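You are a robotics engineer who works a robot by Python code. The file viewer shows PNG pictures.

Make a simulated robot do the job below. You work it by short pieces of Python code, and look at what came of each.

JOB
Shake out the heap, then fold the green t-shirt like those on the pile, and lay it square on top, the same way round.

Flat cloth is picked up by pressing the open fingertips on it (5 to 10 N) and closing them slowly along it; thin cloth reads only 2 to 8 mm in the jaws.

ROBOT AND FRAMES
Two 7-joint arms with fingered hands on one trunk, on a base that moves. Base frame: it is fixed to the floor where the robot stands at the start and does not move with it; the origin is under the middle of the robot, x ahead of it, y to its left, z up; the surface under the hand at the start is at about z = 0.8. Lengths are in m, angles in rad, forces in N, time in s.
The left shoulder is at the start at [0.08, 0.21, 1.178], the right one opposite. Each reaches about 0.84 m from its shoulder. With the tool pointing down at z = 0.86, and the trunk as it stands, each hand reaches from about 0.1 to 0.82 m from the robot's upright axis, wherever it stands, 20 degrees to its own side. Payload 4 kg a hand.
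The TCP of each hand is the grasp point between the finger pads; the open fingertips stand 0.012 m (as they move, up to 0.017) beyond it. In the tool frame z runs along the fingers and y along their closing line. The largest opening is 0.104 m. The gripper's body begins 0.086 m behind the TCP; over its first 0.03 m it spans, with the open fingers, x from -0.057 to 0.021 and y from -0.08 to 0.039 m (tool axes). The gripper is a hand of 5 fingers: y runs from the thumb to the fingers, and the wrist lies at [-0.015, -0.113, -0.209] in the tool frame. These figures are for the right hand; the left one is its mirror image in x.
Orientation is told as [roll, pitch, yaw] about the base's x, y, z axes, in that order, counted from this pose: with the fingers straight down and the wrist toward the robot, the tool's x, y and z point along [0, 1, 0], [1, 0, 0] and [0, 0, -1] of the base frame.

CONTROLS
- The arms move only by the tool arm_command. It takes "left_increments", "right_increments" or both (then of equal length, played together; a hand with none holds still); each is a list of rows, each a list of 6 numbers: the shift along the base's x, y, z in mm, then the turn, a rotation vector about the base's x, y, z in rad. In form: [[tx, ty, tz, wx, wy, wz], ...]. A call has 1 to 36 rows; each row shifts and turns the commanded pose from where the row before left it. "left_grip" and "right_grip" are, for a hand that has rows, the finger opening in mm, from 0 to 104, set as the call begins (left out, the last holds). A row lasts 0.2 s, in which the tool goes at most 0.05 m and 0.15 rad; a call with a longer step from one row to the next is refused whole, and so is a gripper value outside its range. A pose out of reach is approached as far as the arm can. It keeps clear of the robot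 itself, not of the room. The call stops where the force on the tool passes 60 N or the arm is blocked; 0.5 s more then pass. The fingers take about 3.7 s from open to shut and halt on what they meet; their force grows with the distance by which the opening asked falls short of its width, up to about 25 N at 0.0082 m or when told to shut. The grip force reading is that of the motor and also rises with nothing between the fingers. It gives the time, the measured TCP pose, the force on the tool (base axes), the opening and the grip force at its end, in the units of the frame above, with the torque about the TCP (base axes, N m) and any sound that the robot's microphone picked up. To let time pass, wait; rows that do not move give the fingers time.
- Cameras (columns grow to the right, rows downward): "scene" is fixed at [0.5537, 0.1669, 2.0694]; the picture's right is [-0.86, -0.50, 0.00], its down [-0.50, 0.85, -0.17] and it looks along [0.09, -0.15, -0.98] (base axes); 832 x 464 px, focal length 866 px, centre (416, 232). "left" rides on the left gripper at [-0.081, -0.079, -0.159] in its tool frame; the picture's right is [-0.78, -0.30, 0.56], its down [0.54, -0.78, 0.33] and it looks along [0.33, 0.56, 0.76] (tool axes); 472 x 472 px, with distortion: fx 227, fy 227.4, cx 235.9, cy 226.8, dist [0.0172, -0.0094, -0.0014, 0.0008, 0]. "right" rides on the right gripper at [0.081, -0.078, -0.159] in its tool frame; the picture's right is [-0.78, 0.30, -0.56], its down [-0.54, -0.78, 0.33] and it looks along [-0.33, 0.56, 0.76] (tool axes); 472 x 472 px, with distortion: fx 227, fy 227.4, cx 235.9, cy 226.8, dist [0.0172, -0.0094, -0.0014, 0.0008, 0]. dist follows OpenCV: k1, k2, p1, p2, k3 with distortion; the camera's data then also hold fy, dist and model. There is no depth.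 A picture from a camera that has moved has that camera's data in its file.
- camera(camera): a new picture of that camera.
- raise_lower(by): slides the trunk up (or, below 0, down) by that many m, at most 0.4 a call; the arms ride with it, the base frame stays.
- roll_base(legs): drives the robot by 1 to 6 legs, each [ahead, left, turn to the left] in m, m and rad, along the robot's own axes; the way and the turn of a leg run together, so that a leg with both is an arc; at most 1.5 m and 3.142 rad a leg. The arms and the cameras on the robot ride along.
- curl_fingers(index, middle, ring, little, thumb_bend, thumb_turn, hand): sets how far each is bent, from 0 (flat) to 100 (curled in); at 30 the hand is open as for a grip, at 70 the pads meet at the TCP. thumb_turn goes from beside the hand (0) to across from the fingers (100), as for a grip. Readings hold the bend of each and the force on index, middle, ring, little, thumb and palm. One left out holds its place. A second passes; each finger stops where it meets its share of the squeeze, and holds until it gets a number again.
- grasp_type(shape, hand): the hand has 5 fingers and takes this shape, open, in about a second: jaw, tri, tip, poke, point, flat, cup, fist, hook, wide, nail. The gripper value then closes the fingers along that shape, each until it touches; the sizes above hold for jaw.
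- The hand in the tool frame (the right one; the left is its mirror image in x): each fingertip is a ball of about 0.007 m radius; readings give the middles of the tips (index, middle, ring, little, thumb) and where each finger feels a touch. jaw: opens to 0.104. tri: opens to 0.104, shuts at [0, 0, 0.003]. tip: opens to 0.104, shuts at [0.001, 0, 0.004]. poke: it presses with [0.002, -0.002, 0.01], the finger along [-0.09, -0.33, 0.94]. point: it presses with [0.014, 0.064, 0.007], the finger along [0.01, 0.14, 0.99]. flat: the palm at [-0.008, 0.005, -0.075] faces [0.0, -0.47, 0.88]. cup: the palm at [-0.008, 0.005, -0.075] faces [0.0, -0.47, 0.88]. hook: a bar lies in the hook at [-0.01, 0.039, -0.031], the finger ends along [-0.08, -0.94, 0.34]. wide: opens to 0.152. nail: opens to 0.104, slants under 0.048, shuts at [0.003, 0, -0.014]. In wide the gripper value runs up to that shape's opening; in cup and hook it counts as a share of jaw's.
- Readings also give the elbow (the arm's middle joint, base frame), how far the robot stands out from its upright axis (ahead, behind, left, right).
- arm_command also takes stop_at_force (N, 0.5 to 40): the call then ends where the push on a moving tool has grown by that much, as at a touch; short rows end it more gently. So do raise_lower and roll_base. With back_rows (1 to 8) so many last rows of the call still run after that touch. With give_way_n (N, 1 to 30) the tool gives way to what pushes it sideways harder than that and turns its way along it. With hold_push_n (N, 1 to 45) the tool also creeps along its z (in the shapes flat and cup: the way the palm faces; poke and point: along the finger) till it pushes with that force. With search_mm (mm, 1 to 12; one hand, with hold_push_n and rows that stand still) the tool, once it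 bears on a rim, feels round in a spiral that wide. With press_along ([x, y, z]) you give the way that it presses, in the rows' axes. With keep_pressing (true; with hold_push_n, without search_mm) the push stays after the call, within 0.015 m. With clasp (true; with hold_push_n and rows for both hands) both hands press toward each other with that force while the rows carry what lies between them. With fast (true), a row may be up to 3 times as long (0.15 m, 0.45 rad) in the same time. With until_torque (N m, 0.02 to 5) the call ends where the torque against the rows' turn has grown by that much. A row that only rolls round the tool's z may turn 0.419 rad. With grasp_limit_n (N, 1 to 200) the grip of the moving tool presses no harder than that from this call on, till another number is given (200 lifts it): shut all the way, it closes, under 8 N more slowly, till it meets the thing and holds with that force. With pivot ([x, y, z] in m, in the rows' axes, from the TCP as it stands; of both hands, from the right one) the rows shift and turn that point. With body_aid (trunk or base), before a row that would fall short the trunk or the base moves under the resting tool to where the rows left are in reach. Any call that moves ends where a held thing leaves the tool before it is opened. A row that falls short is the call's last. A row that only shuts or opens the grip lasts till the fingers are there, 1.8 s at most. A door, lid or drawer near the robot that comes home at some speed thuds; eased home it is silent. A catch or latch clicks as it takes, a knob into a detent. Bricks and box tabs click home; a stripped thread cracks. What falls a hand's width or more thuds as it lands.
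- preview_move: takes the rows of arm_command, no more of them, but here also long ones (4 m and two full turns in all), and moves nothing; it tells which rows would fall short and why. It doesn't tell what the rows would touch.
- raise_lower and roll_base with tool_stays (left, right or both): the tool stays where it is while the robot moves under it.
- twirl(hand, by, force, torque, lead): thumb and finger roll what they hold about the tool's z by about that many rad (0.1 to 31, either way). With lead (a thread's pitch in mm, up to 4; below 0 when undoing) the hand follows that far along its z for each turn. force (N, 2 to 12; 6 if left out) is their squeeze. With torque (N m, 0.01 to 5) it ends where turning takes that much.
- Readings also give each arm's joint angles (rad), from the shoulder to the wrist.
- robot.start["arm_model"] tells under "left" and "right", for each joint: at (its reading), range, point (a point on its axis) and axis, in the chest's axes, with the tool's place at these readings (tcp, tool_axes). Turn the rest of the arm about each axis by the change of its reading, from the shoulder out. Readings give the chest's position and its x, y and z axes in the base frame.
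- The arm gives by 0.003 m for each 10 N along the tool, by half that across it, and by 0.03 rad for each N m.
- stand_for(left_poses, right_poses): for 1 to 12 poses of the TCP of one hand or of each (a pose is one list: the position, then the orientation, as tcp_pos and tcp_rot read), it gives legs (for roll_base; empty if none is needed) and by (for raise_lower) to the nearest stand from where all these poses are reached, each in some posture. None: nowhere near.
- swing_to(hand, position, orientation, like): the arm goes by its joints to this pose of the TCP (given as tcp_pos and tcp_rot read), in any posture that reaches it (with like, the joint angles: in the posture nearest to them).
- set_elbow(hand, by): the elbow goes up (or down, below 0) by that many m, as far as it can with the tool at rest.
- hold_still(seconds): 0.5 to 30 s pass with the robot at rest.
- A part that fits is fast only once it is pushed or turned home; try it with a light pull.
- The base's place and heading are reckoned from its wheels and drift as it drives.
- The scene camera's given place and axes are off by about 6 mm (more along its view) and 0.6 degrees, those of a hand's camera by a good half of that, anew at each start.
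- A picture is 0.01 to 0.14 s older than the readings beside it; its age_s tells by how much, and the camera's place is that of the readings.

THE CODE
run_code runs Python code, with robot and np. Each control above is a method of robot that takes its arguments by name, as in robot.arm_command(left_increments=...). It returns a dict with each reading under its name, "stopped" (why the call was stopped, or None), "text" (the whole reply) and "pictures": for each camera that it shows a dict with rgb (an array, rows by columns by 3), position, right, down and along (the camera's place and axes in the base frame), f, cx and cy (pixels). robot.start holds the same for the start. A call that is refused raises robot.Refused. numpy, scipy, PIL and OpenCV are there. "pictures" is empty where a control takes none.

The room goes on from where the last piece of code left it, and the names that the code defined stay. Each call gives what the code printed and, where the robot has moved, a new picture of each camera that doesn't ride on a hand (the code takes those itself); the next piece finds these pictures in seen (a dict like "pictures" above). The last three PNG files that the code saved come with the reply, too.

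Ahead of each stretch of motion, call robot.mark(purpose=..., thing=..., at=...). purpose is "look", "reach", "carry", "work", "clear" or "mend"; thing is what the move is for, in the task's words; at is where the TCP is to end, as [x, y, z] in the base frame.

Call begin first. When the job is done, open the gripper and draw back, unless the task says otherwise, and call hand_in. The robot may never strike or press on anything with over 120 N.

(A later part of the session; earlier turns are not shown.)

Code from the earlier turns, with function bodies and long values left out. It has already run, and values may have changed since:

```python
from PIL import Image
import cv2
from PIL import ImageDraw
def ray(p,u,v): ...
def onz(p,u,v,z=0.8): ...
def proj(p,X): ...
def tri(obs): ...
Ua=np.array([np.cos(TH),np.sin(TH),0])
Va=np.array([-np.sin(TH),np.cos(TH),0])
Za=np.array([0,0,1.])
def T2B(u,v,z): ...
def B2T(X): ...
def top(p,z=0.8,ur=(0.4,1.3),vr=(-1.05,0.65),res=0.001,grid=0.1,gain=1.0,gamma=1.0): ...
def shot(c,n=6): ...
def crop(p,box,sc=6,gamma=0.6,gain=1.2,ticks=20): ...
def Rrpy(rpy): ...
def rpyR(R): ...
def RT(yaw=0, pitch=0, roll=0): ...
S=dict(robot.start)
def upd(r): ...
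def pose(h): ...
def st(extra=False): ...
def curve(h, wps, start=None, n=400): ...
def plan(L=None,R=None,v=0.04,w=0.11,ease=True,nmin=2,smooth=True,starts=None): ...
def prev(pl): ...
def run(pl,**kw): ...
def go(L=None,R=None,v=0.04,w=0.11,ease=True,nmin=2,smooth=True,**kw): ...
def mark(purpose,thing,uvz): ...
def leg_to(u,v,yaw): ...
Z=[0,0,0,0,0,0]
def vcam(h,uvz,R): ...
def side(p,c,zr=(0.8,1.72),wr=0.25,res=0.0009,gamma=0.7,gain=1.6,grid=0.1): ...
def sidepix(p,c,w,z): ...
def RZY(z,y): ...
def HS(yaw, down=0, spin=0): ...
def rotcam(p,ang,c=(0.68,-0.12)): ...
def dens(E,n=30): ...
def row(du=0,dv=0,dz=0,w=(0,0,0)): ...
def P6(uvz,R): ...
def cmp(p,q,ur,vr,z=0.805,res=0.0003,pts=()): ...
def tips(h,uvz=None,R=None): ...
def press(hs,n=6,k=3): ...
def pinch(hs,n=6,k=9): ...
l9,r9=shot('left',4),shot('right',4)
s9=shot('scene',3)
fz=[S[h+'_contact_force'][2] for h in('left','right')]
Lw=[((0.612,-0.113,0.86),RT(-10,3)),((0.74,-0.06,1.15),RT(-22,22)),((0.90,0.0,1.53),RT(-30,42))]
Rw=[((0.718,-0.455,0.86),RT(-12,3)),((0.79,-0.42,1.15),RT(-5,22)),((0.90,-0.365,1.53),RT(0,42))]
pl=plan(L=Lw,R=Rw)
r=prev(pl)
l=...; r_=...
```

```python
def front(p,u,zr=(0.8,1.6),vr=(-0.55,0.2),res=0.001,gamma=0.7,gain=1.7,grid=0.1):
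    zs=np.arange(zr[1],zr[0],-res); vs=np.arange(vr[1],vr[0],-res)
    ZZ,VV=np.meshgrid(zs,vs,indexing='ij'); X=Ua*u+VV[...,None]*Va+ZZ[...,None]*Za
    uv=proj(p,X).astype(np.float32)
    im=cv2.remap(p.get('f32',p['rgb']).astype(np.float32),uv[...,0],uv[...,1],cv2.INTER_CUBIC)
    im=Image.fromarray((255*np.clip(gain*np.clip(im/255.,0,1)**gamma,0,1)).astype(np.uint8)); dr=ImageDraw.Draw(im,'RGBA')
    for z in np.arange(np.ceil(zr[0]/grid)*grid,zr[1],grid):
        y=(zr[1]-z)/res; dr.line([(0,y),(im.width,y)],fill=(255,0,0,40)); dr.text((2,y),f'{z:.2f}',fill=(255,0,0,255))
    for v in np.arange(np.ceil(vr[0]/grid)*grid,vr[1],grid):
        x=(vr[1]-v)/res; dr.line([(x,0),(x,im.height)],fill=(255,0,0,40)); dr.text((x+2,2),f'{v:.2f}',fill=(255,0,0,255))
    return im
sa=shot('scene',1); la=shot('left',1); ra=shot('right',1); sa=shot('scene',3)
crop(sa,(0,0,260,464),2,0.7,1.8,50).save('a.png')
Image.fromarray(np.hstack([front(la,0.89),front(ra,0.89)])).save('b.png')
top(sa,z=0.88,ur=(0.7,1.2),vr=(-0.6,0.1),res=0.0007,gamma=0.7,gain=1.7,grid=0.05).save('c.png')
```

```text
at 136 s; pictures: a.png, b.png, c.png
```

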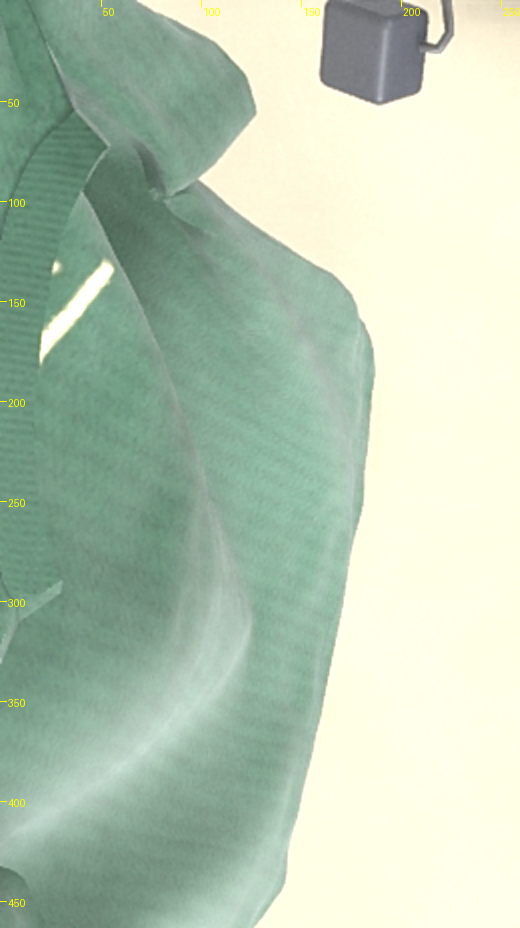

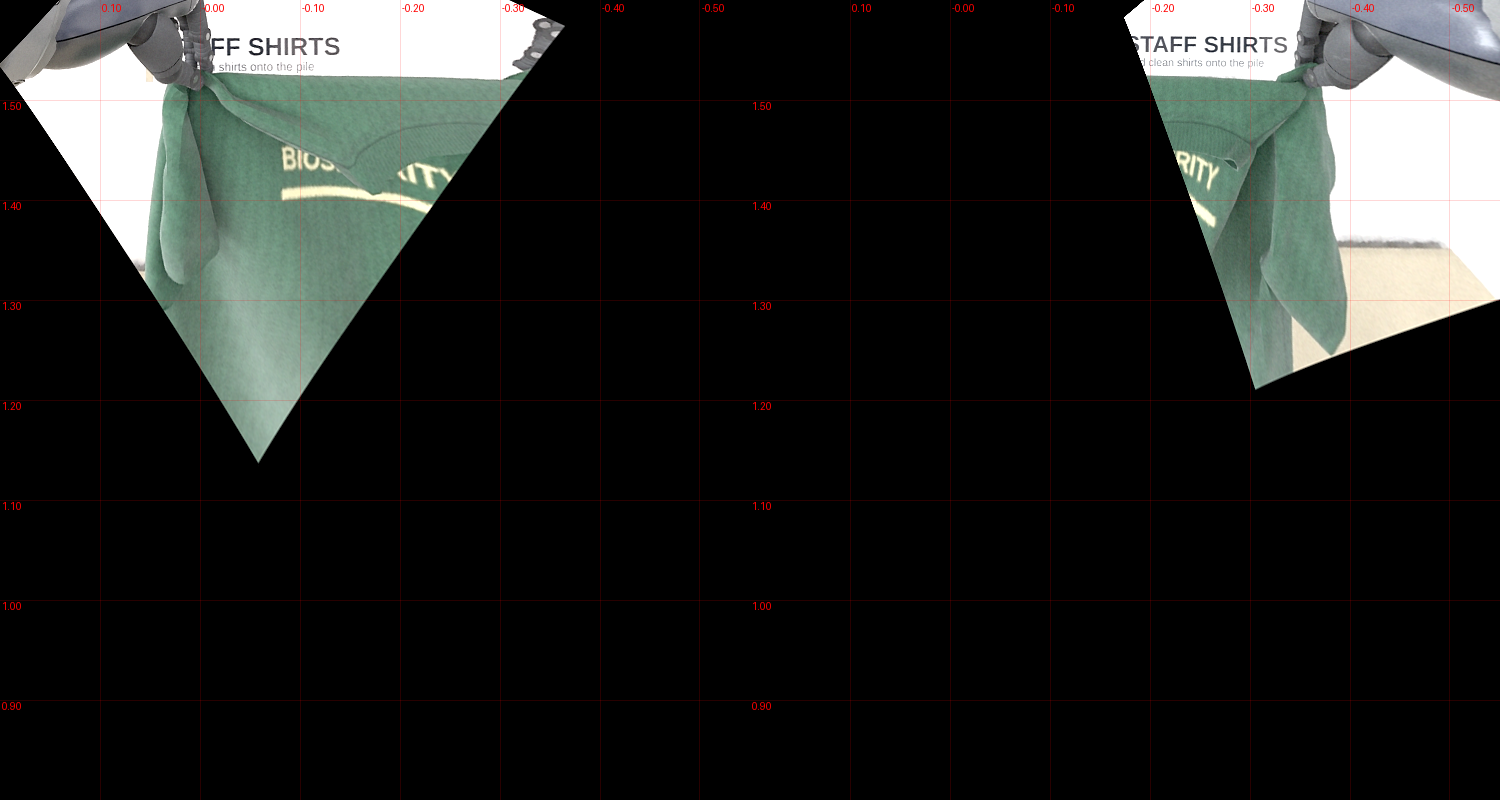

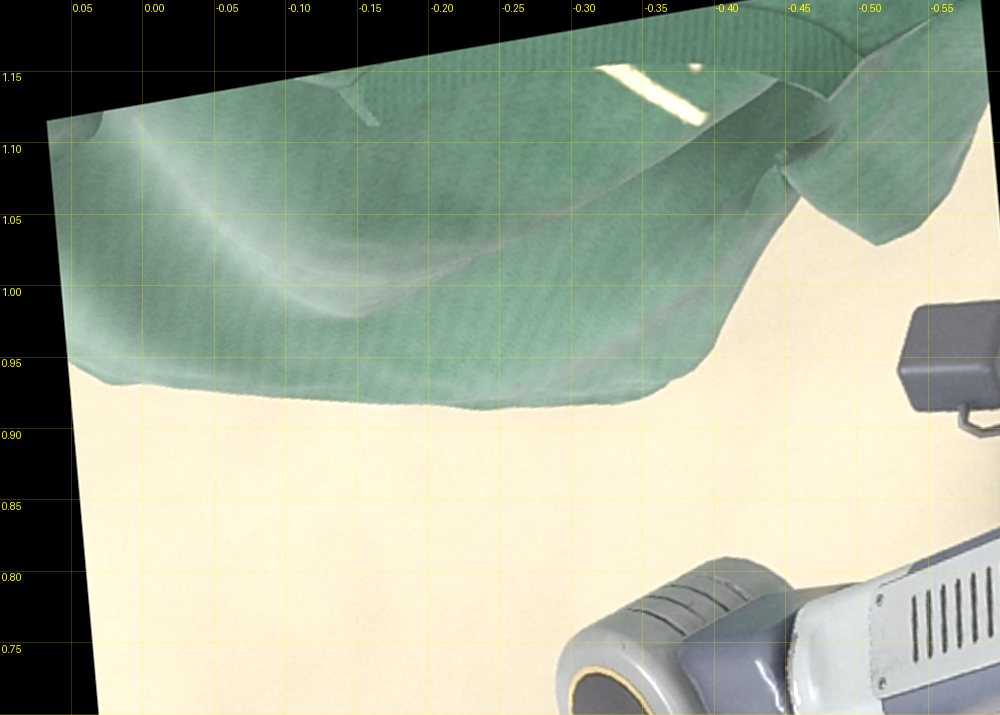

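```python
def both(u,z,pit,yl=-35,yr=5,vl=0.015,vr=-0.35,du=0): return ((u,vl,z),RT(yl,pit)),((u+du,vr,z),RT(yr,pit))
W=[both(1.10,1.47,48),both(1.165,1.39,48),both(1.13,1.33,46),both(0.95,1.17,35,-45,10),both(0.78,1.04,22,-55,15)]
pl=plan(L=[w[0] for w in W],R=[w[1] for w in W],v=0.035); r=prev(pl)
if 'every row' in r['text']:
    mark('carry','the green t-shirt (lay it flat, print down)',(0.60,-0.35,0.82))
    run(pl); st(True)
    l,r_=shot('left',1),shot('right',1)
    Image.fromarray(np.hstack([crop(l,(0,0,472,472),2,0.7,1.4,50),crop(r_,(0,0,472,472),2,0.7,1.4,50)])).save('c.png')
```

```text
PREVIEW every row is in reach
left fingertips at the last pose, as now bent (base frame): [[0.703, 0.336, 1.038], [0.712, 0.353, 1.038], [0.713, 0.37, 1.04], [0.718, 0.385, 1.052], [0.694, 0.349, 1.034]]
right fingertips at the last pose, as now bent (base frame): [[0.858, 0.026, 1.039], [0.864, 0.008, 1.038], [0.873, -0.006, 1.039], [0.88, -0.018, 1.053], [0.851, 0.012, 1.034]]
rows 26 wall 78.2 | 
t 142.6 stopped None base [ 0.35  -0.232] 0.1 chest z 1.4185
  left UVZ [0.7806 0.0157 1.0405] yaw,pitch,roll [-54.8  22.   -0.1] F [-0.4 -0.4 -1.6] gap 0.0 gf 25.4 [0.0, 0.1, 0.0, 0.1, 0.0, 0.1] elb [ 0.46 -0.01  1.12]
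    q [0.424, 0.187, 0.255, 1.567, 0.998, -1.723, -1.456] tips [[-0.0066, 0.0068, 0.0052], [0.0118, 0.0061, 0.0039], [0.0269, 0.0, 0.001], [0.0429, 0.0016, -0.0122], [-0.001, -0.0084, 0.004]]
  right UVZ [ 0.7807 -0.3498  1.041 ] yaw,pitch,roll [14.8 21.7  0. ] F [ 5.   1.4 -0.2] gap 0.0 gf 24.6 [0.0, 0.0, 0.0, 0.1, 0.0, 0.0] elb [ 0.33 -0.52  1.14]
    q [-0.733, -0.358, 0.415, 2.004, 0.002, -0.654, 0.162] tips [[0.009, 0.0063, 0.0043], [-0.0105, 0.0002, 0.0033], [-0.0279, -0.0007, 0.0009], [-0.0417, 0.0019, -0.0115], [0.0018, -0.0067, 0.0029]]
at 143 s; pictures: scene, c.png
```

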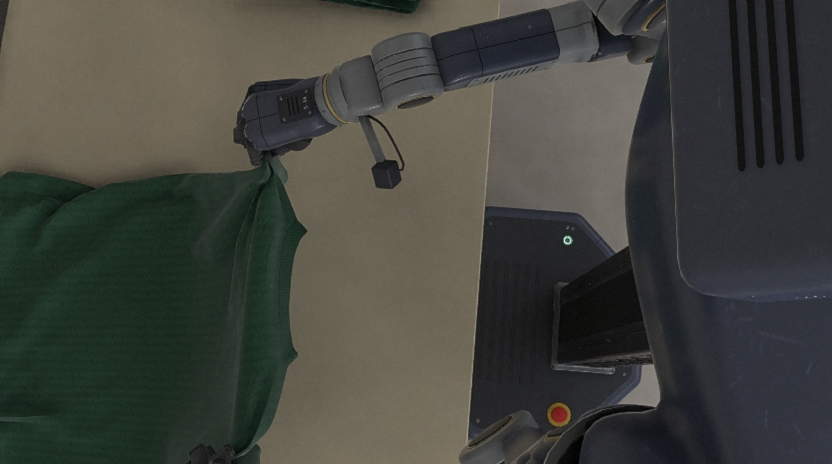

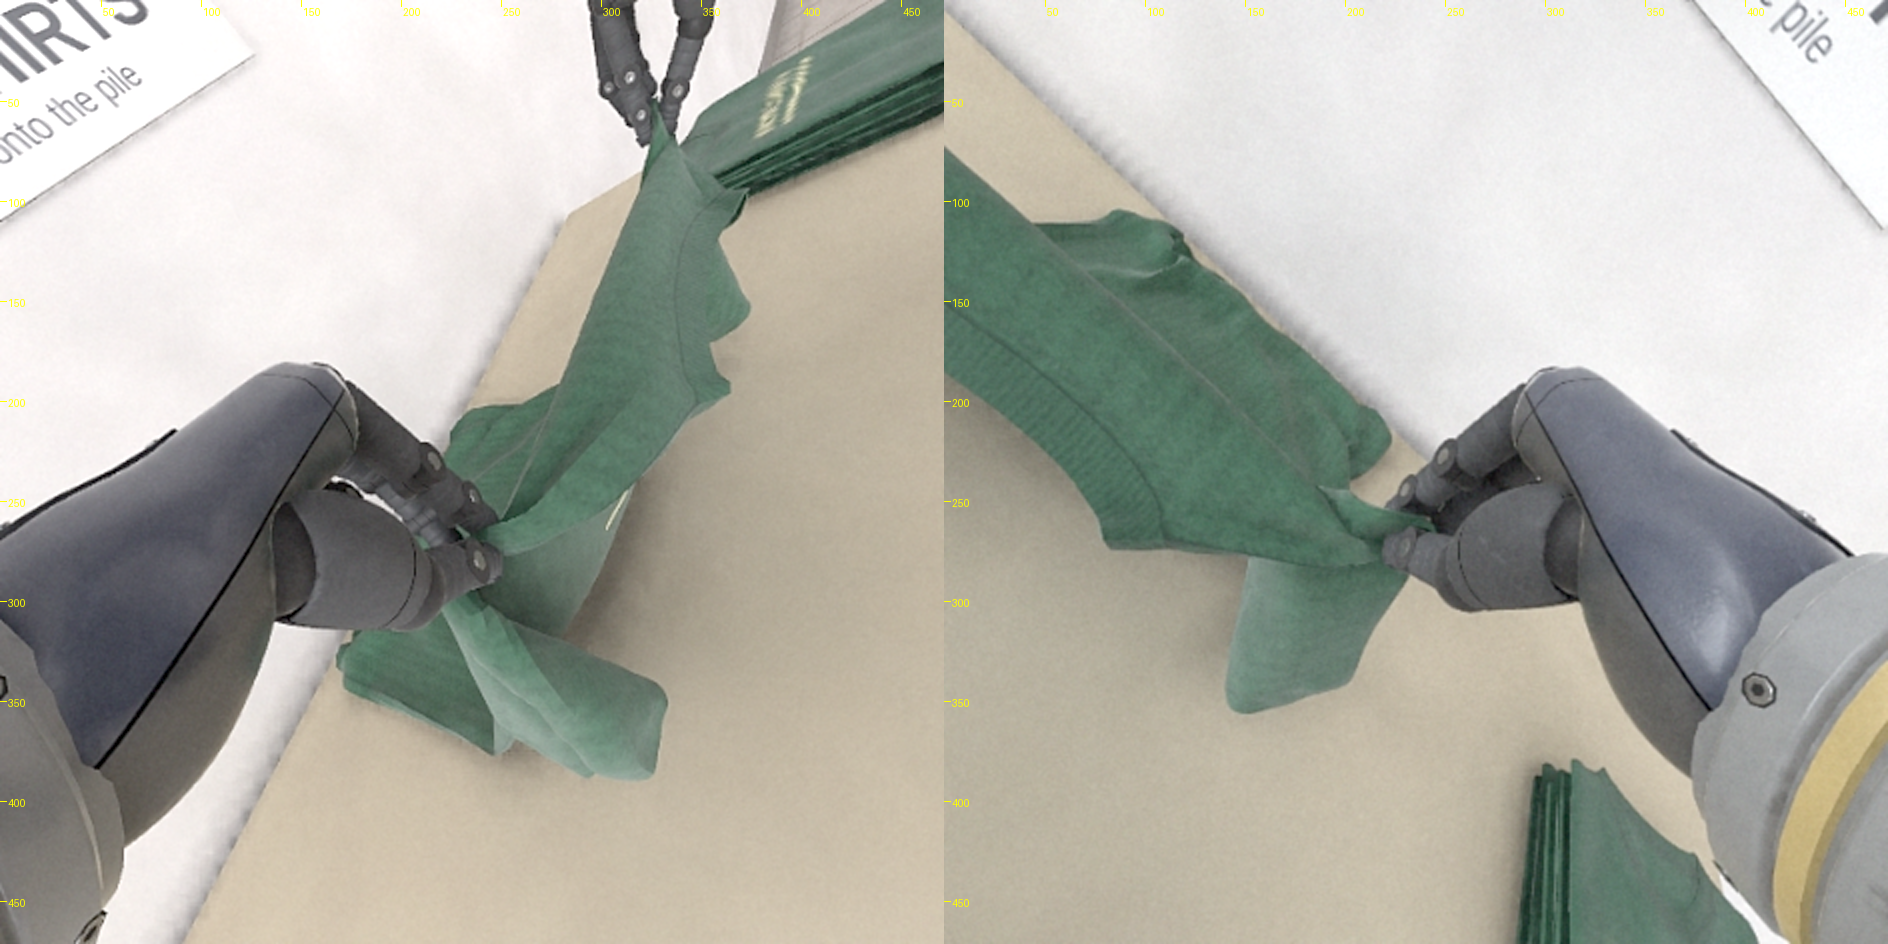

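```python
sa=shot('scene',1); sa=shot('scene',4); la=shot('left',3); ra=shot('right',3)
top(sa,z=0.805,ur=(0.62,1.26),vr=(-0.56,0.12),res=0.0006,gamma=0.7,gain=1.7,grid=0.05).save('a.png')
Image.fromarray(np.hstack([top(x,z=0.805,ur=(0.62,1.3),vr=(-0.56,0.2),res=0.0009,gamma=0.7,gain=1.7,grid=0.05) for x in(la,ra)])).save('b.png')
Image.fromarray(np.hstack([crop(la,(150,170,390,410),3,0.7,1.8,50),crop(ra,(20,90,260,370),3,0.7,1.8,50).resize((617,720))])).save('c.png')
```

```text
at 144 s; pictures: a.png, b.png, c.png
```

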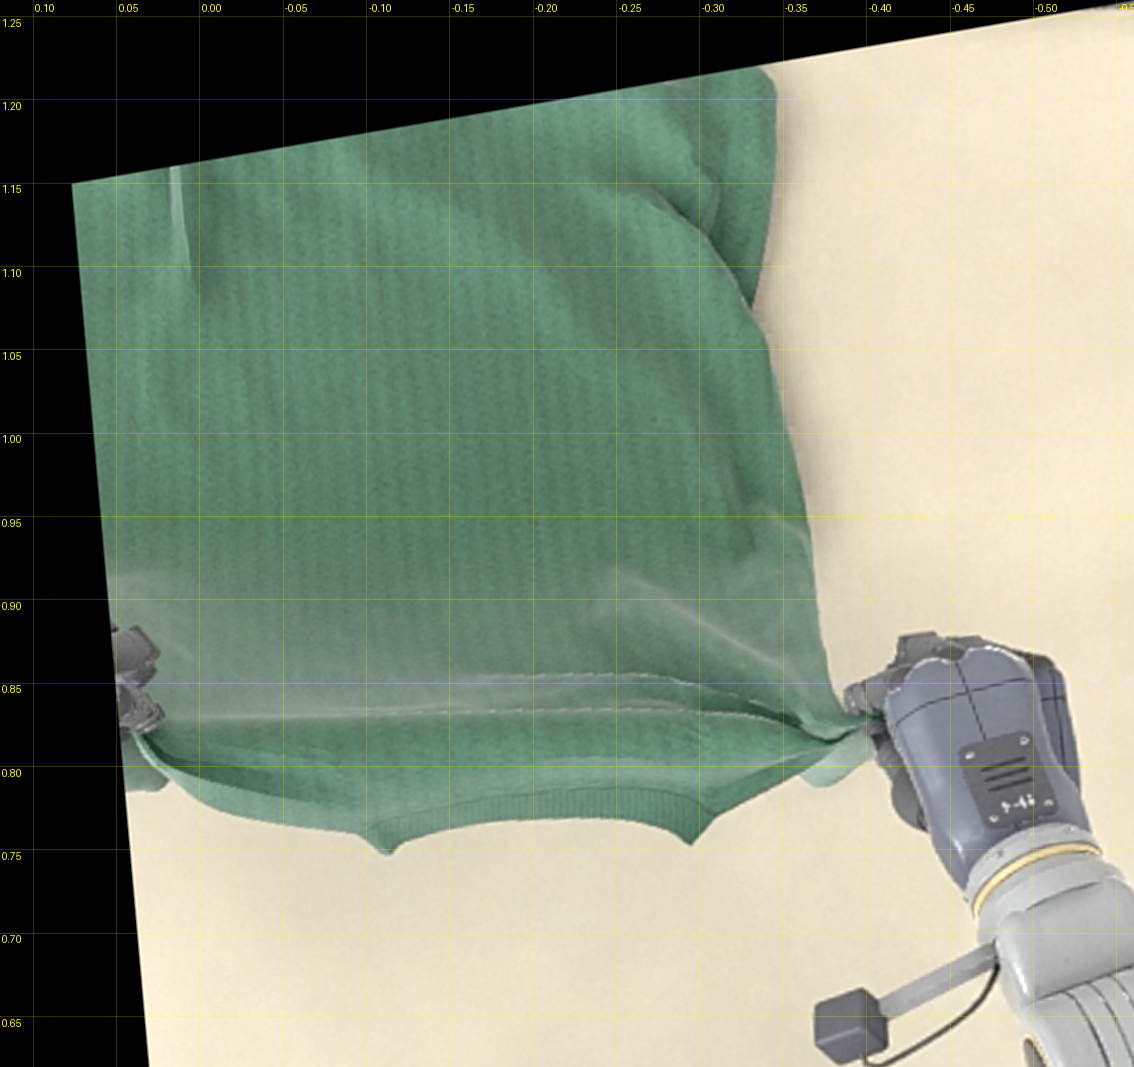

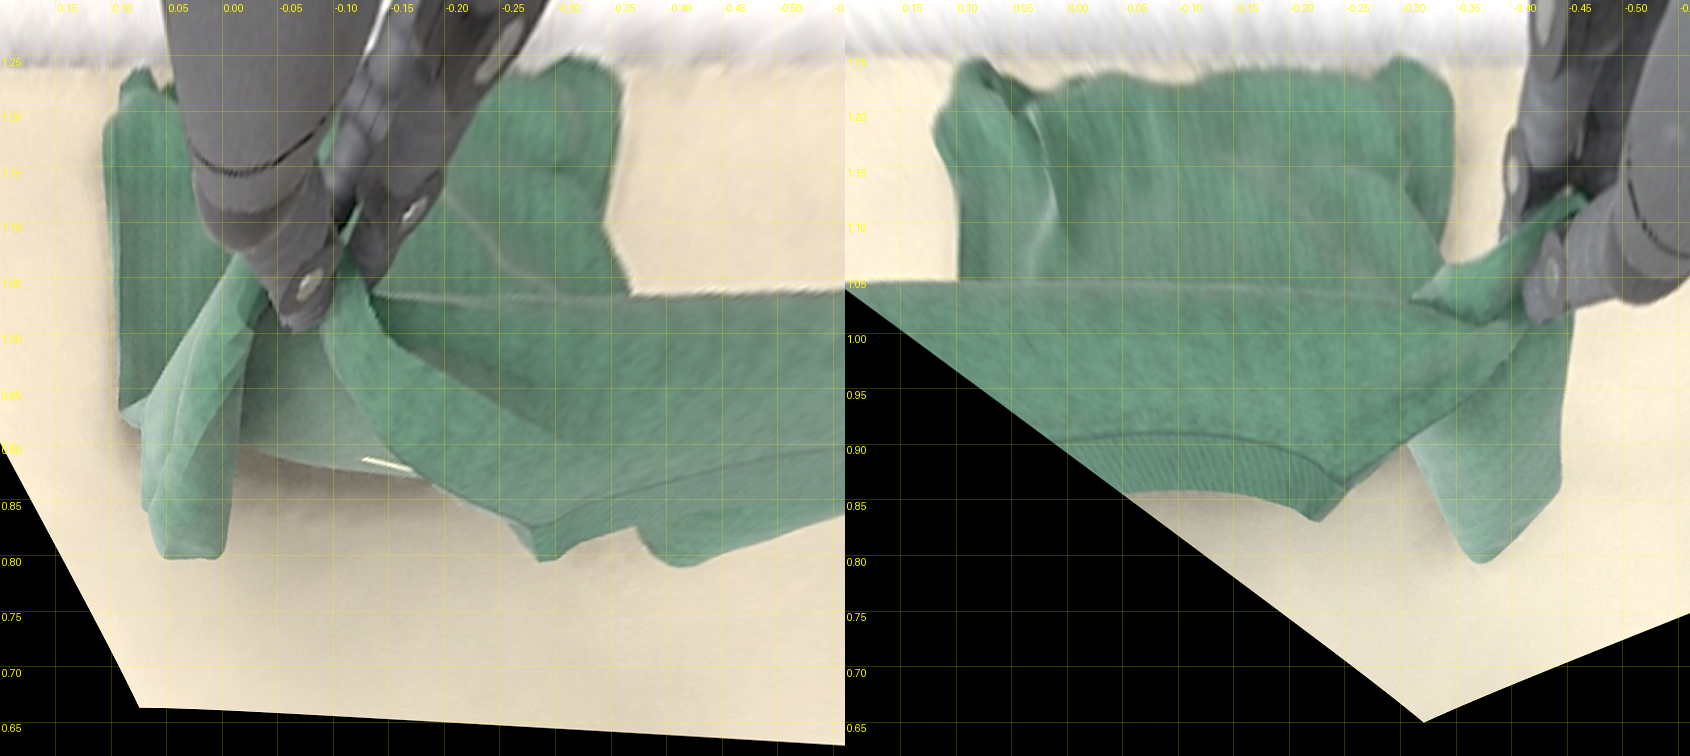

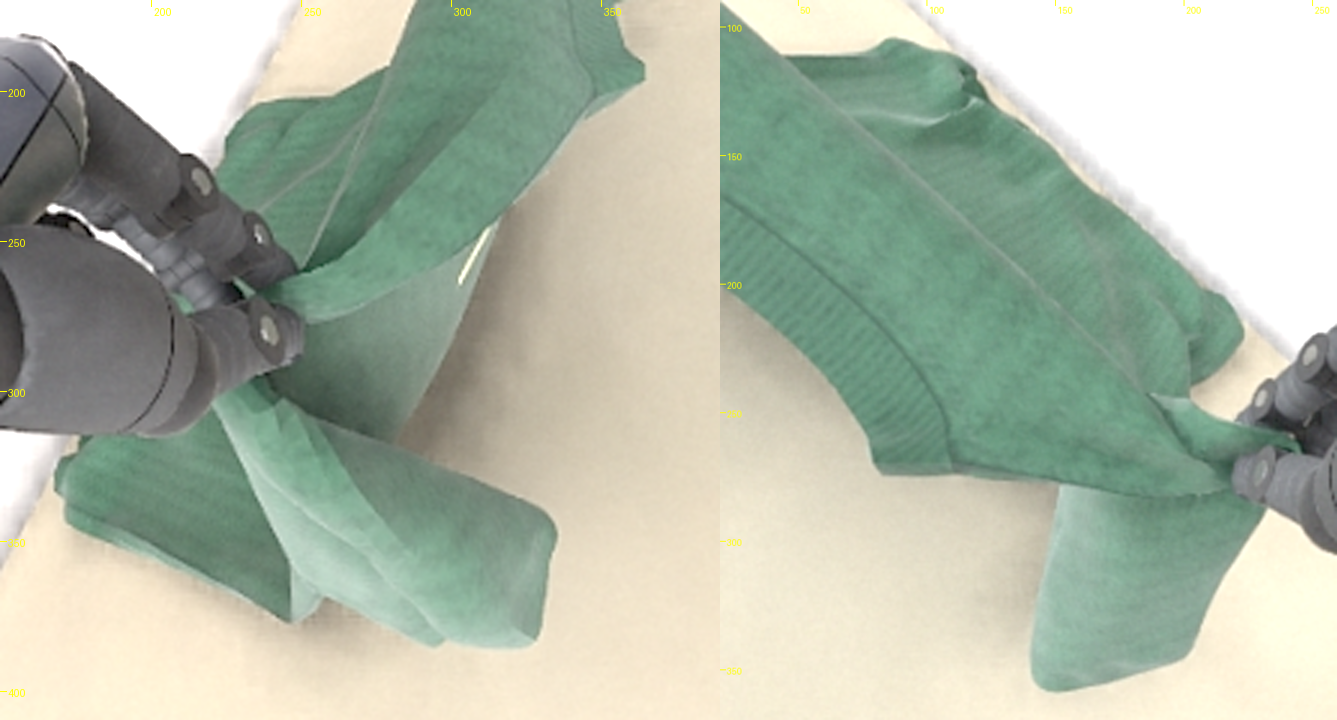

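```python
Lw=[((0.745,0.15,1.03),RT(-48,20)),((0.71,0.145,0.985),RT(-42,18)),((0.65,-0.035,0.895),RT(-30,14))]
Rw=[((0.76,-0.21,1.07),RT(10,20)),((0.75,-0.205,1.07),RT(5,18)),((0.72,-0.36,1.04),RT(-10,15))]
print([round(float(np.linalg.norm(np.subtract(a[0],b[0]))),3) for a,b in zip(Lw,Rw)])
pl=plan(L=Lw,R=Rw,v=0.028); r=prev(pl)
if 'every row' in r['text']:
    run(pl); st()
    l,r_=shot('left',1),shot('right',1)
    Image.fromarray(np.hstack([crop(l,(0,0,472,472),2,0.7,1.4,50),crop(r_,(0,0,472,472),2,0.7,1.4,50)])).save('c.png')
```

```text
[0.363, 0.362, 0.363]
PREVIEW every row is in reach
left fingertips at the last pose, as now bent (base frame): [[0.61, 0.239, 0.892], [0.611, 0.257, 0.892], [0.605, 0.272, 0.894], [0.606, 0.288, 0.907], [0.596, 0.245, 0.889]]
right fingertips at the last pose, as now bent (base frame): [[0.81, -0.01, 1.037], [0.808, -0.03, 1.037], [0.811, -0.047, 1.038], [0.814, -0.06, 1.052], [0.798, -0.019, 1.035]]
rows 17 wall 81.3 | 
t 149.8 stopped None base [ 0.35  -0.232] 0.1 chest z 1.418
  left UVZ [ 0.6503 -0.035   0.8945] yaw,pitch,roll [-30.4  14.2   0.2] F [ 0.7  0.1 -0.1] gap 0.0 gf 25.1 [0.1, 0.0, 0.0, 0.0, 0.1, 0.0] elb [ 0.39 -0.19  1.17]
  right UVZ [ 0.7197 -0.3601  1.0394] yaw,pitch,roll [-9.8 15.3  0. ] F [ 3.   3.  -0.7] gap 0.0 gf 25.2 [0.0, 0.0, 0.0, 0.0, 0.0, 0.0] elb [ 0.33 -0.53  1.15]
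at 150 s; pictures: scene, c.png
```

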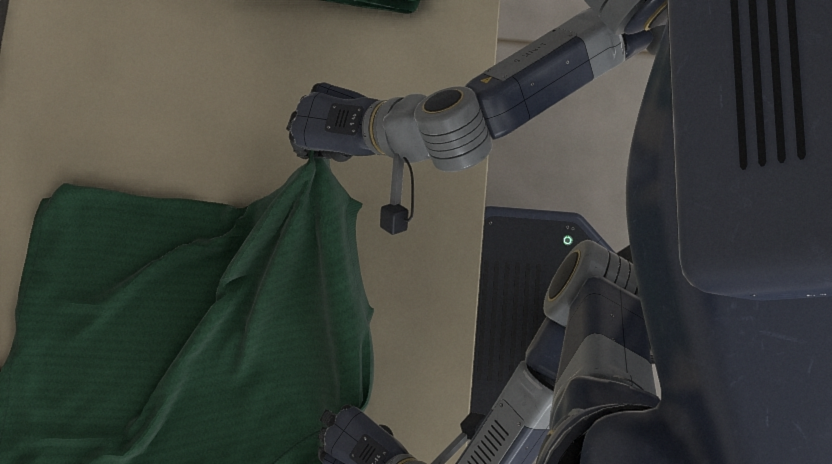

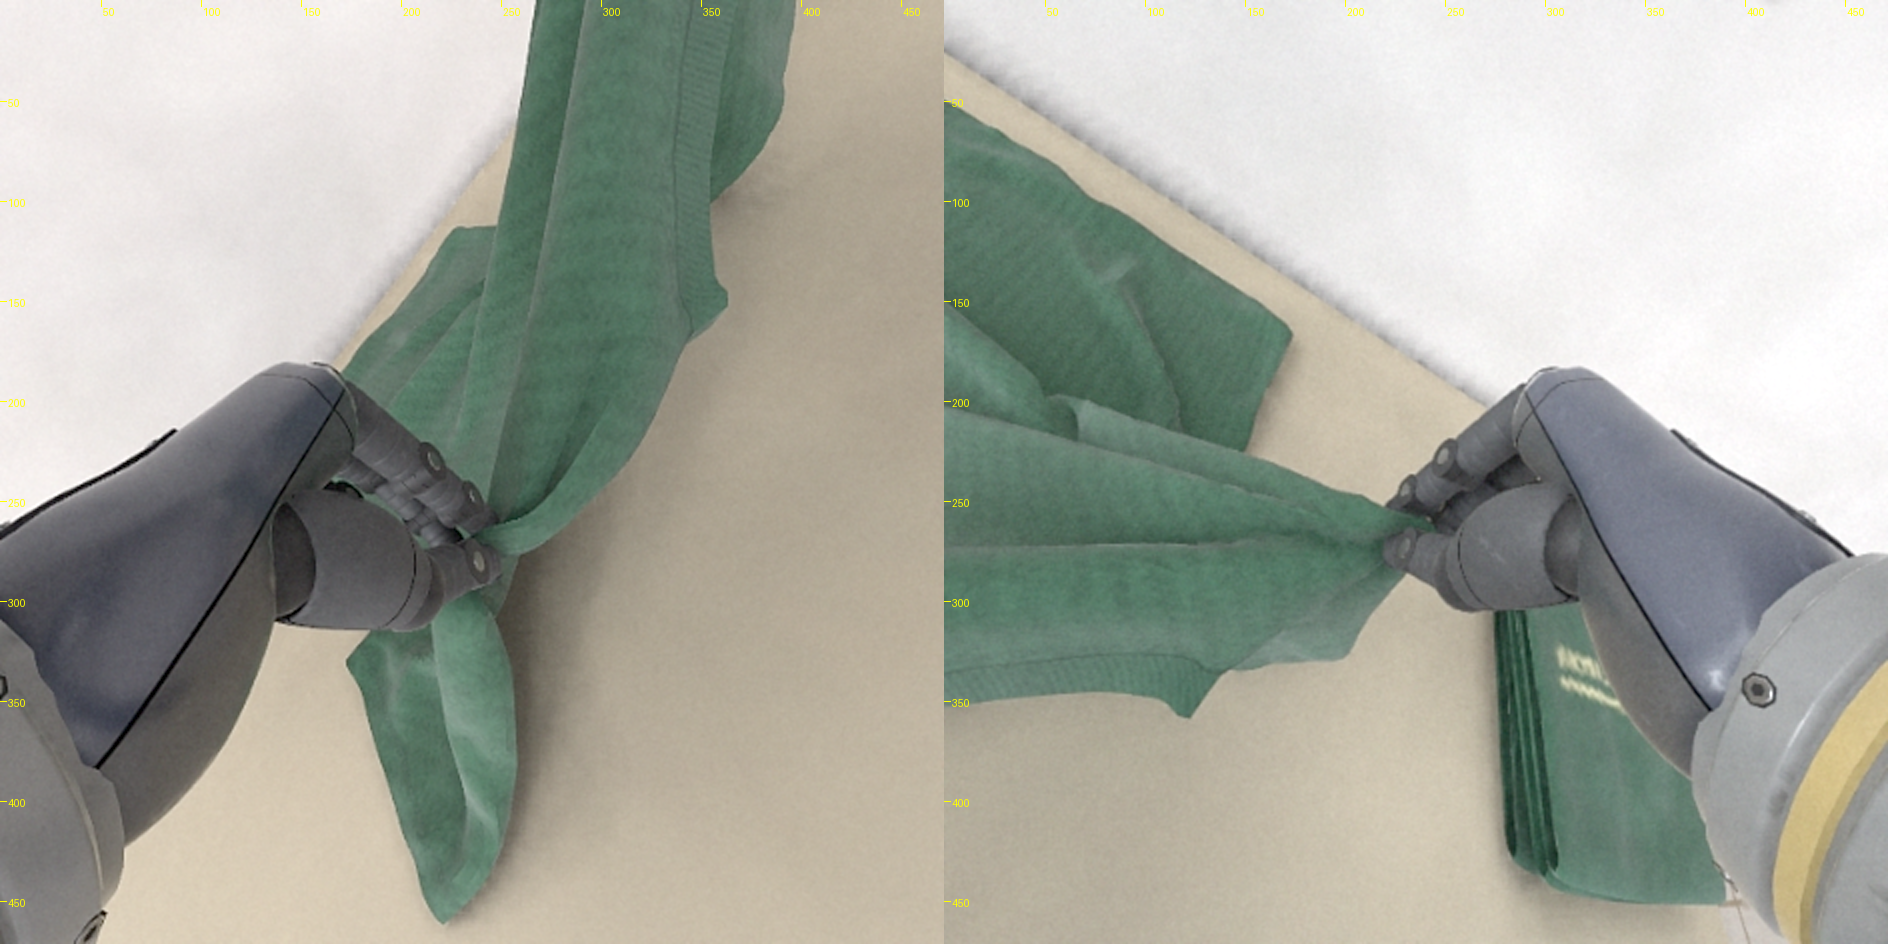

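```python
sa=shot('scene',1); sa=shot('scene',4); la=shot('left',3); ra=shot('right',3)
top(sa,z=0.805,ur=(0.55,1.26),vr=(-0.56,0.12),res=0.0006,gamma=0.7,gain=1.7,grid=0.05).save('a.png')
Image.fromarray(np.hstack([top(x,z=0.805,ur=(0.55,1.3),vr=(-0.5,0.3),res=0.0009,gamma=0.7,gain=1.7,grid=0.05) for x in(la,ra)])).save('b.png')
```

```text
at 150 s; pictures: a.png, b.png
```

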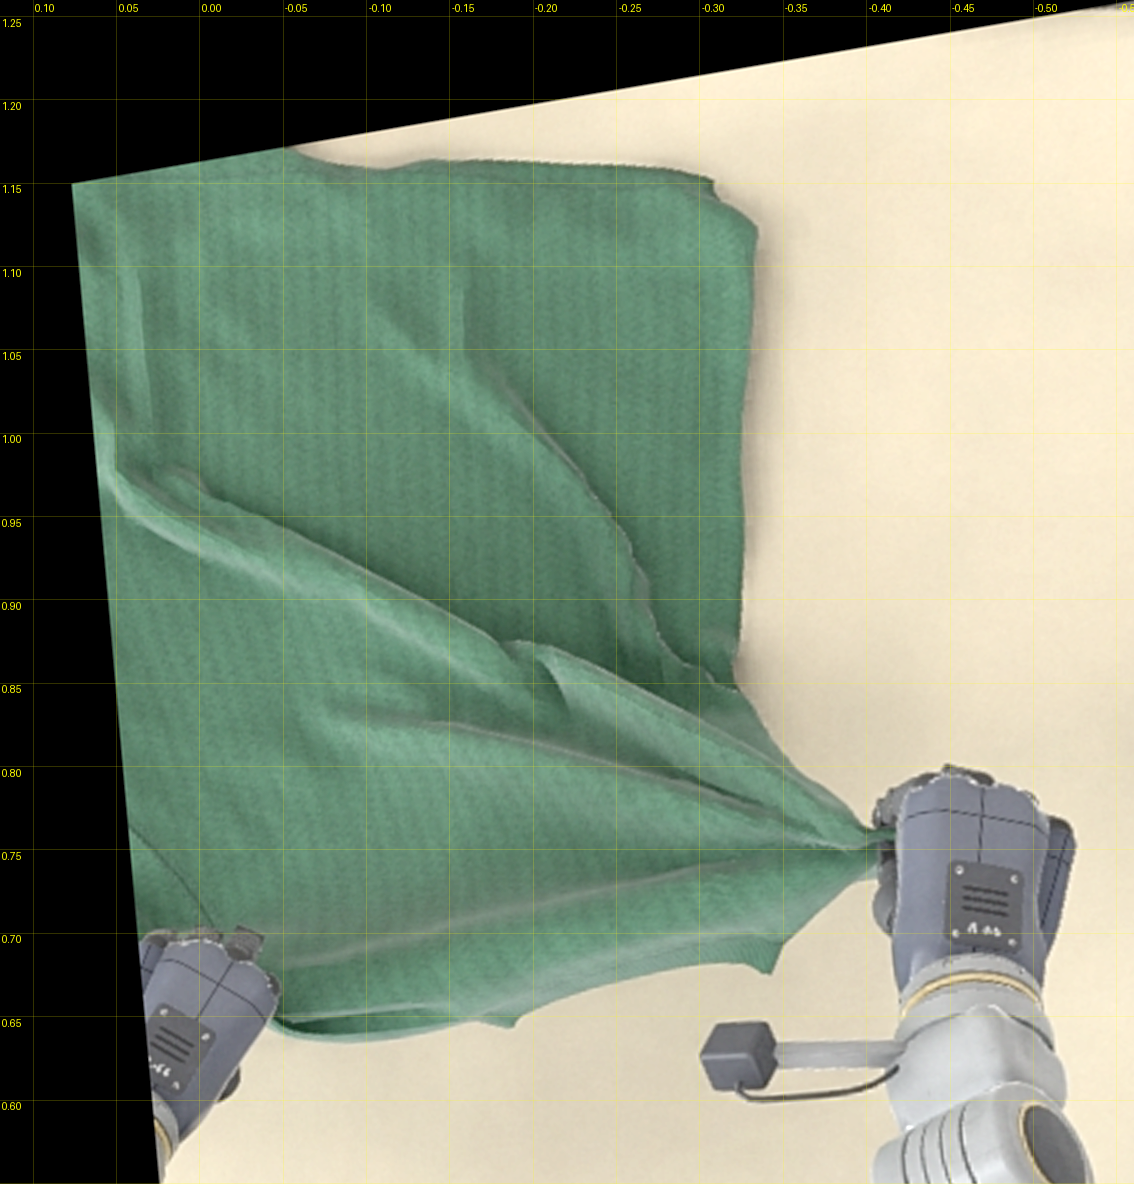

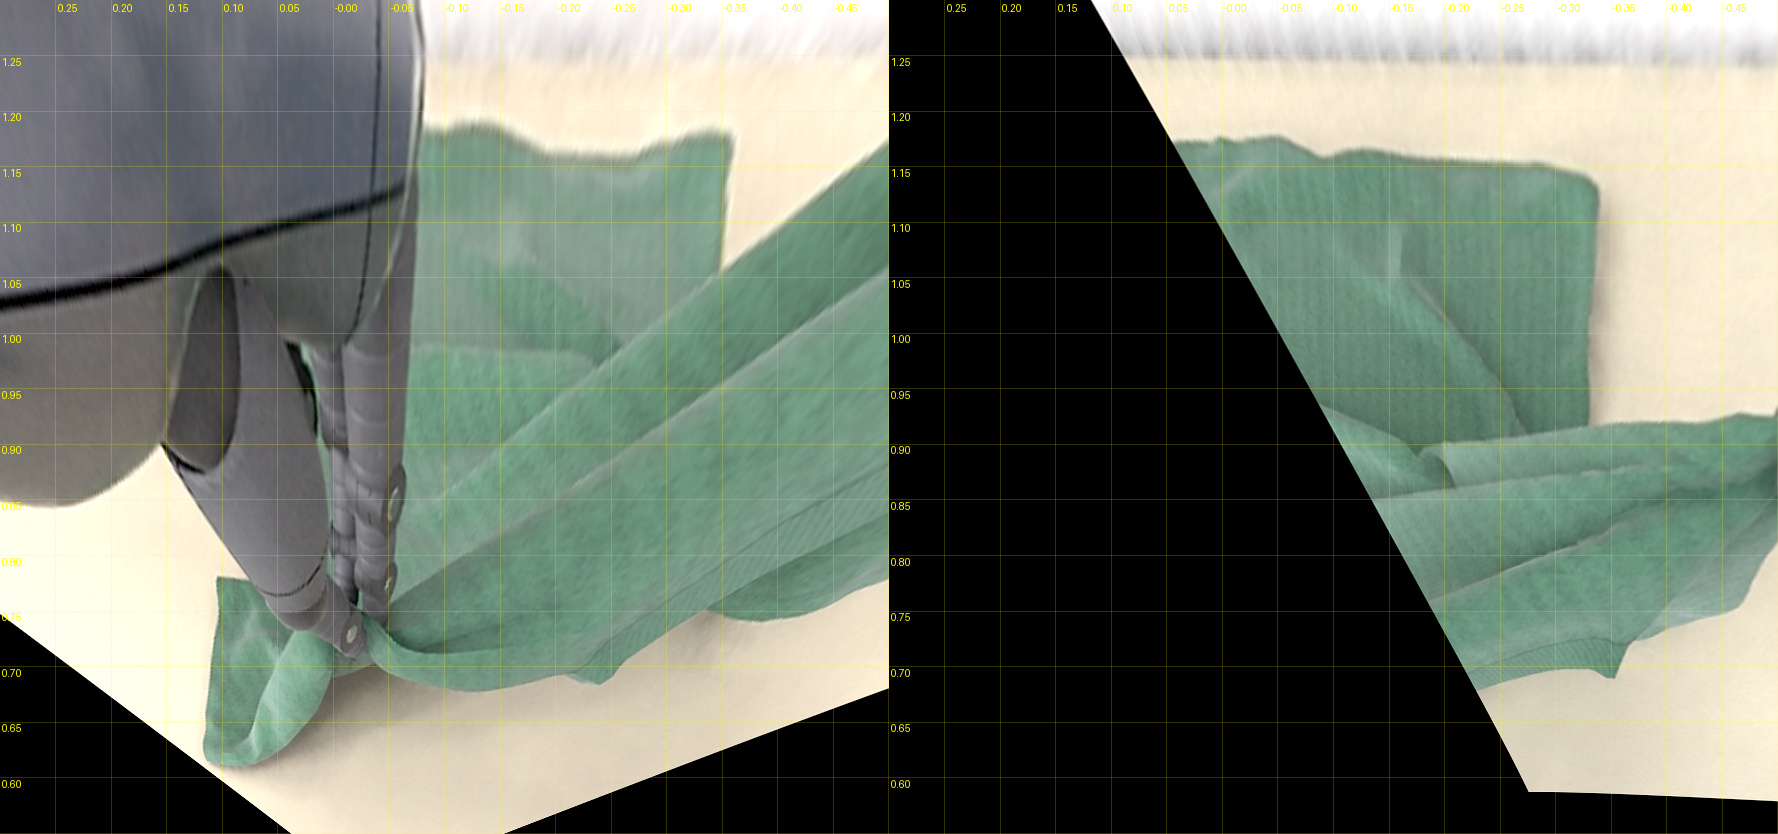

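```python
Lw=[((0.635,-0.018,0.89),RT(-28,13)),((0.60,0.035,0.865),RT(-25,10))]
Rw=[((0.675,-0.368,0.965),RT(-18,13)),((0.603,-0.328,0.87),RT(-25,10))]
print([round(float(np.linalg.norm(np.subtract(a[0],b[0]))),3) for a,b in zip(Lw,Rw)])
pl=plan(L=Lw,R=Rw,v=0.028); r=prev(pl)
if 'every row' in r['text']:
    run(pl); st()
    l,r_=shot('left',1),shot('right',1)
    Image.fromarray(np.hstack([crop(l,(0,0,472,472),2,0.7,1.4,50),crop(r_,(0,0,472,472),2,0.7,1.4,50)])).save('c.png')
```

```text
[0.36, 0.363]
PREVIEW every row is in reach
left fingertips at the last pose, as now bent (base frame): [[0.535, 0.28, 0.862], [0.534, 0.299, 0.861], [0.528, 0.314, 0.864], [0.527, 0.33, 0.878], [0.52, 0.286, 0.86]]
right fingertips at the last pose, as now bent (base frame): [[0.693, -0.032, 0.866], [0.686, -0.051, 0.867], [0.685, -0.068, 0.869], [0.685, -0.082, 0.882], [0.679, -0.039, 0.866]]
rows 10 wall 37.0 | 
t 152.8 stopped None base [ 0.35  -0.232] 0.1 chest z 1.4185
  left UVZ [0.5997 0.035  0.8651] yaw,pitch,roll [-24.5   9.6   0. ] F [ 0.7  0.  -0.6] gap 0.0 gf 25.2 [0.0, 0.1, 0.1, 0.1, 0.0, 0.0] elb [ 0.4  -0.16  1.16]
  right UVZ [ 0.6022 -0.3281  0.87  ] yaw,pitch,roll [-25.    9.7   0. ] F [ 3.8  0.4 -1.3] gap 0.0 gf 24.9 [0.1, 0.0, 0.0, 0.0, 0.0, 0.1] elb [ 0.33 -0.53  1.15]
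at 153 s; pictures: scene, c.png
```

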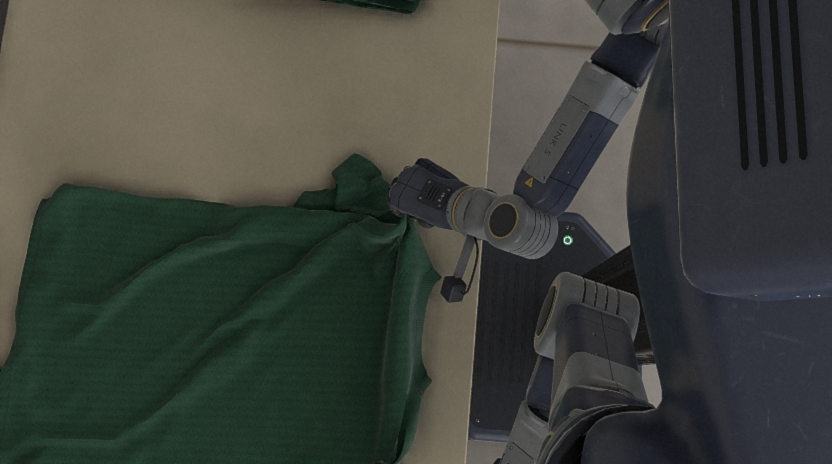

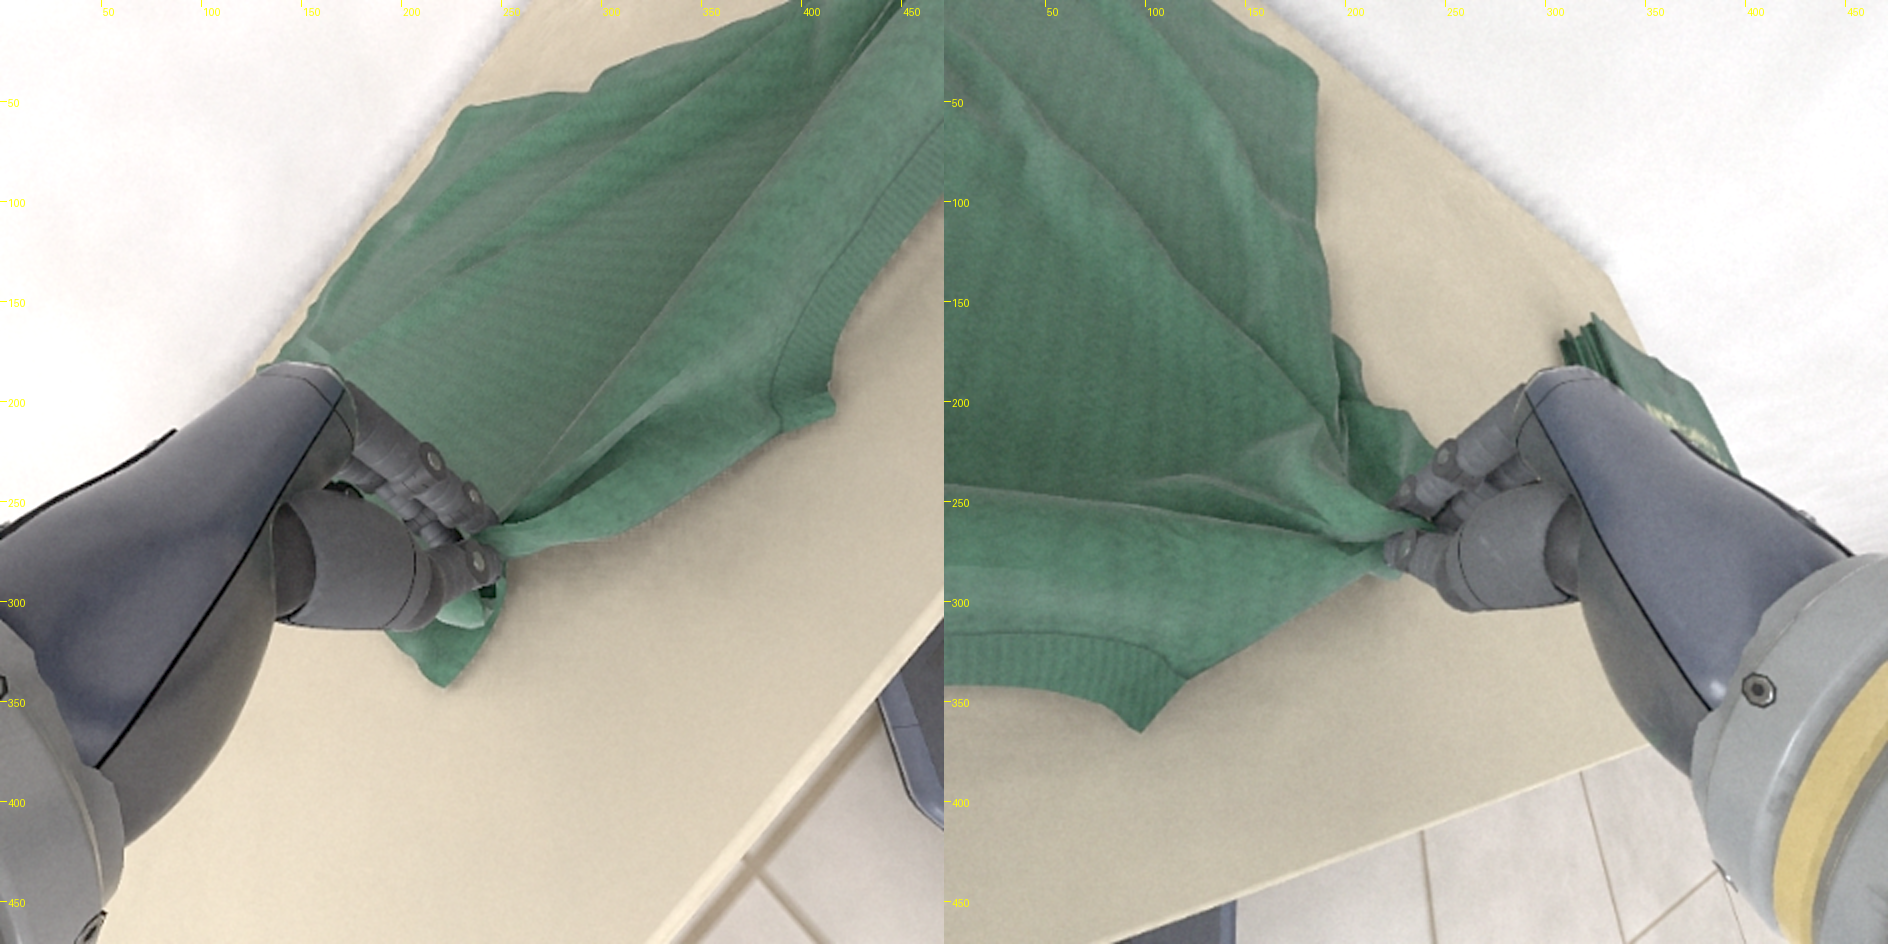

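```python
go(L=[((0.58,0.06,0.85),RT(-22,6)),((0.577,0.065,0.821),RT(-20,3))],R=[((0.602,-0.303,0.853),RT(-30,6)),((0.602,-0.299,0.821),RT(-32,3))],v=0.018); st()
mark('clear','the green t-shirt',(0.62,-0.40,1.0))
run({'left_increments':[Z],'right_increments':[Z]},left_grip=45,right_grip=45)
pl=plan(L=[((0.577,0.065,0.87),RT(-20,3)),((0.58,0.17,1.0),RT(-35,5))],R=[((0.602,-0.299,0.87),RT(-32,3)),((0.62,-0.42,1.0),RT(20,5))],v=0.035); r=prev(pl)
run(pl); st(True)
sa=shot('scene',4); la=shot('left',4); ra=shot('right',4)
top(sa,z=0.805,ur=(0.46,1.26),vr=(-0.56,0.12),res=0.0007,gamma=0.7,gain=1.7,grid=0.05).save('a.png')
Image.fromarray(np.hstack([top(x,z=0.805,ur=(0.46,1.26),vr=(-0.5,0.3),res=0.0009,gamma=0.7,gain=1.7,grid=0.05) for x in(la,ra)])).save('b.png')
Image.fromarray(np.hstack([crop(la,(0,0,472,472),2,0.7,1.4,50),crop(ra,(0,0,472,472),2,0.7,1.4,50)])).save('c.png')
```

```text
rows 6 wall 47.2 | 
t 154.7 stopped None base [ 0.35  -0.232] 0.1 chest z 1.4183
  left UVZ [0.5765 0.0651 0.8214] yaw,pitch,roll [-20.1   3.2  -0. ] F [0.9 0.5 0.8] gap 0.0 gf 25.2 [0.1, 0.0, 0.1, 0.1, 0.0, 0.0] elb [ 0.41 -0.15  1.15]
  right UVZ [ 0.6025 -0.2988  0.8214] yaw,pitch,roll [-32.    3.1   0. ] F [2.6 1.7 1.6] gap 0.0 gf 24.9 [0.0, 0.0, 0.1, 0.0, 0.0, 0.1] elb [ 0.36 -0.5   1.13]
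rows 1 wall 28.5 | 
PREVIEW every row is in reach
left fingertips at the last pose, as now bent (base frame): [[0.481, 0.39, 0.999], [0.484, 0.406, 0.999], [0.486, 0.422, 1.003], [0.49, 0.438, 1.015], [0.422, 0.406, 0.995]]
right fingertips at the last pose, as now bent (base frame): [[0.758, -0.09, 0.999], [0.77, -0.102, 1.0], [0.782, -0.114, 1.003], [0.792, -0.124, 1.015], [0.719, -0.137, 0.994]]
rows 12 wall 17.1 | 
t 158.9 stopped None base [ 0.35  -0.232] 0.1 chest z 1.4177
  left UVZ [0.5801 0.1698 1.0001] yaw,pitch,roll [-35.3   4.9  -0.2] F [-1.7  0.6 -1. ] gap 0.0445 gf 0.0 [0.1, 0.0, 0.0, 0.1, 0.1, 0.1] elb [ 0.42 -0.02  1.12]
    q [1.391, 0.054, -0.021, 1.724, 0.74, -2.005, -1.74] tips [[-0.0062, 0.0297, 0.0039], [0.0114, 0.03, 0.0039], [0.0267, 0.03, 0.0], [0.0426, 0.0321, -0.0114], [-0.0003, -0.031, 0.0032]]
  right UVZ [ 0.6207 -0.4198  0.9996] yaw,pitch,roll [20.   4.9  0.3] F [ 1.8  0.4 -0.6] gap 0.0457 gf 0.0 [0.0, 0.0, 0.1, 0.0, 0.0, 0.0] elb [ 0.31 -0.69  1.29]
    q [-1.148, -1.079, 0.419, 2.204, -0.148, -0.576, 0.808] tips [[0.0063, 0.0293, 0.0043], [-0.011, 0.0306, 0.0023], [-0.0281, 0.0301, 0.0002], [-0.0419, 0.0322, -0.0119], [-0.0001, -0.0308, 0.0029]]
at 159 s; pictures: scene, a.png, b.png, c.png
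```

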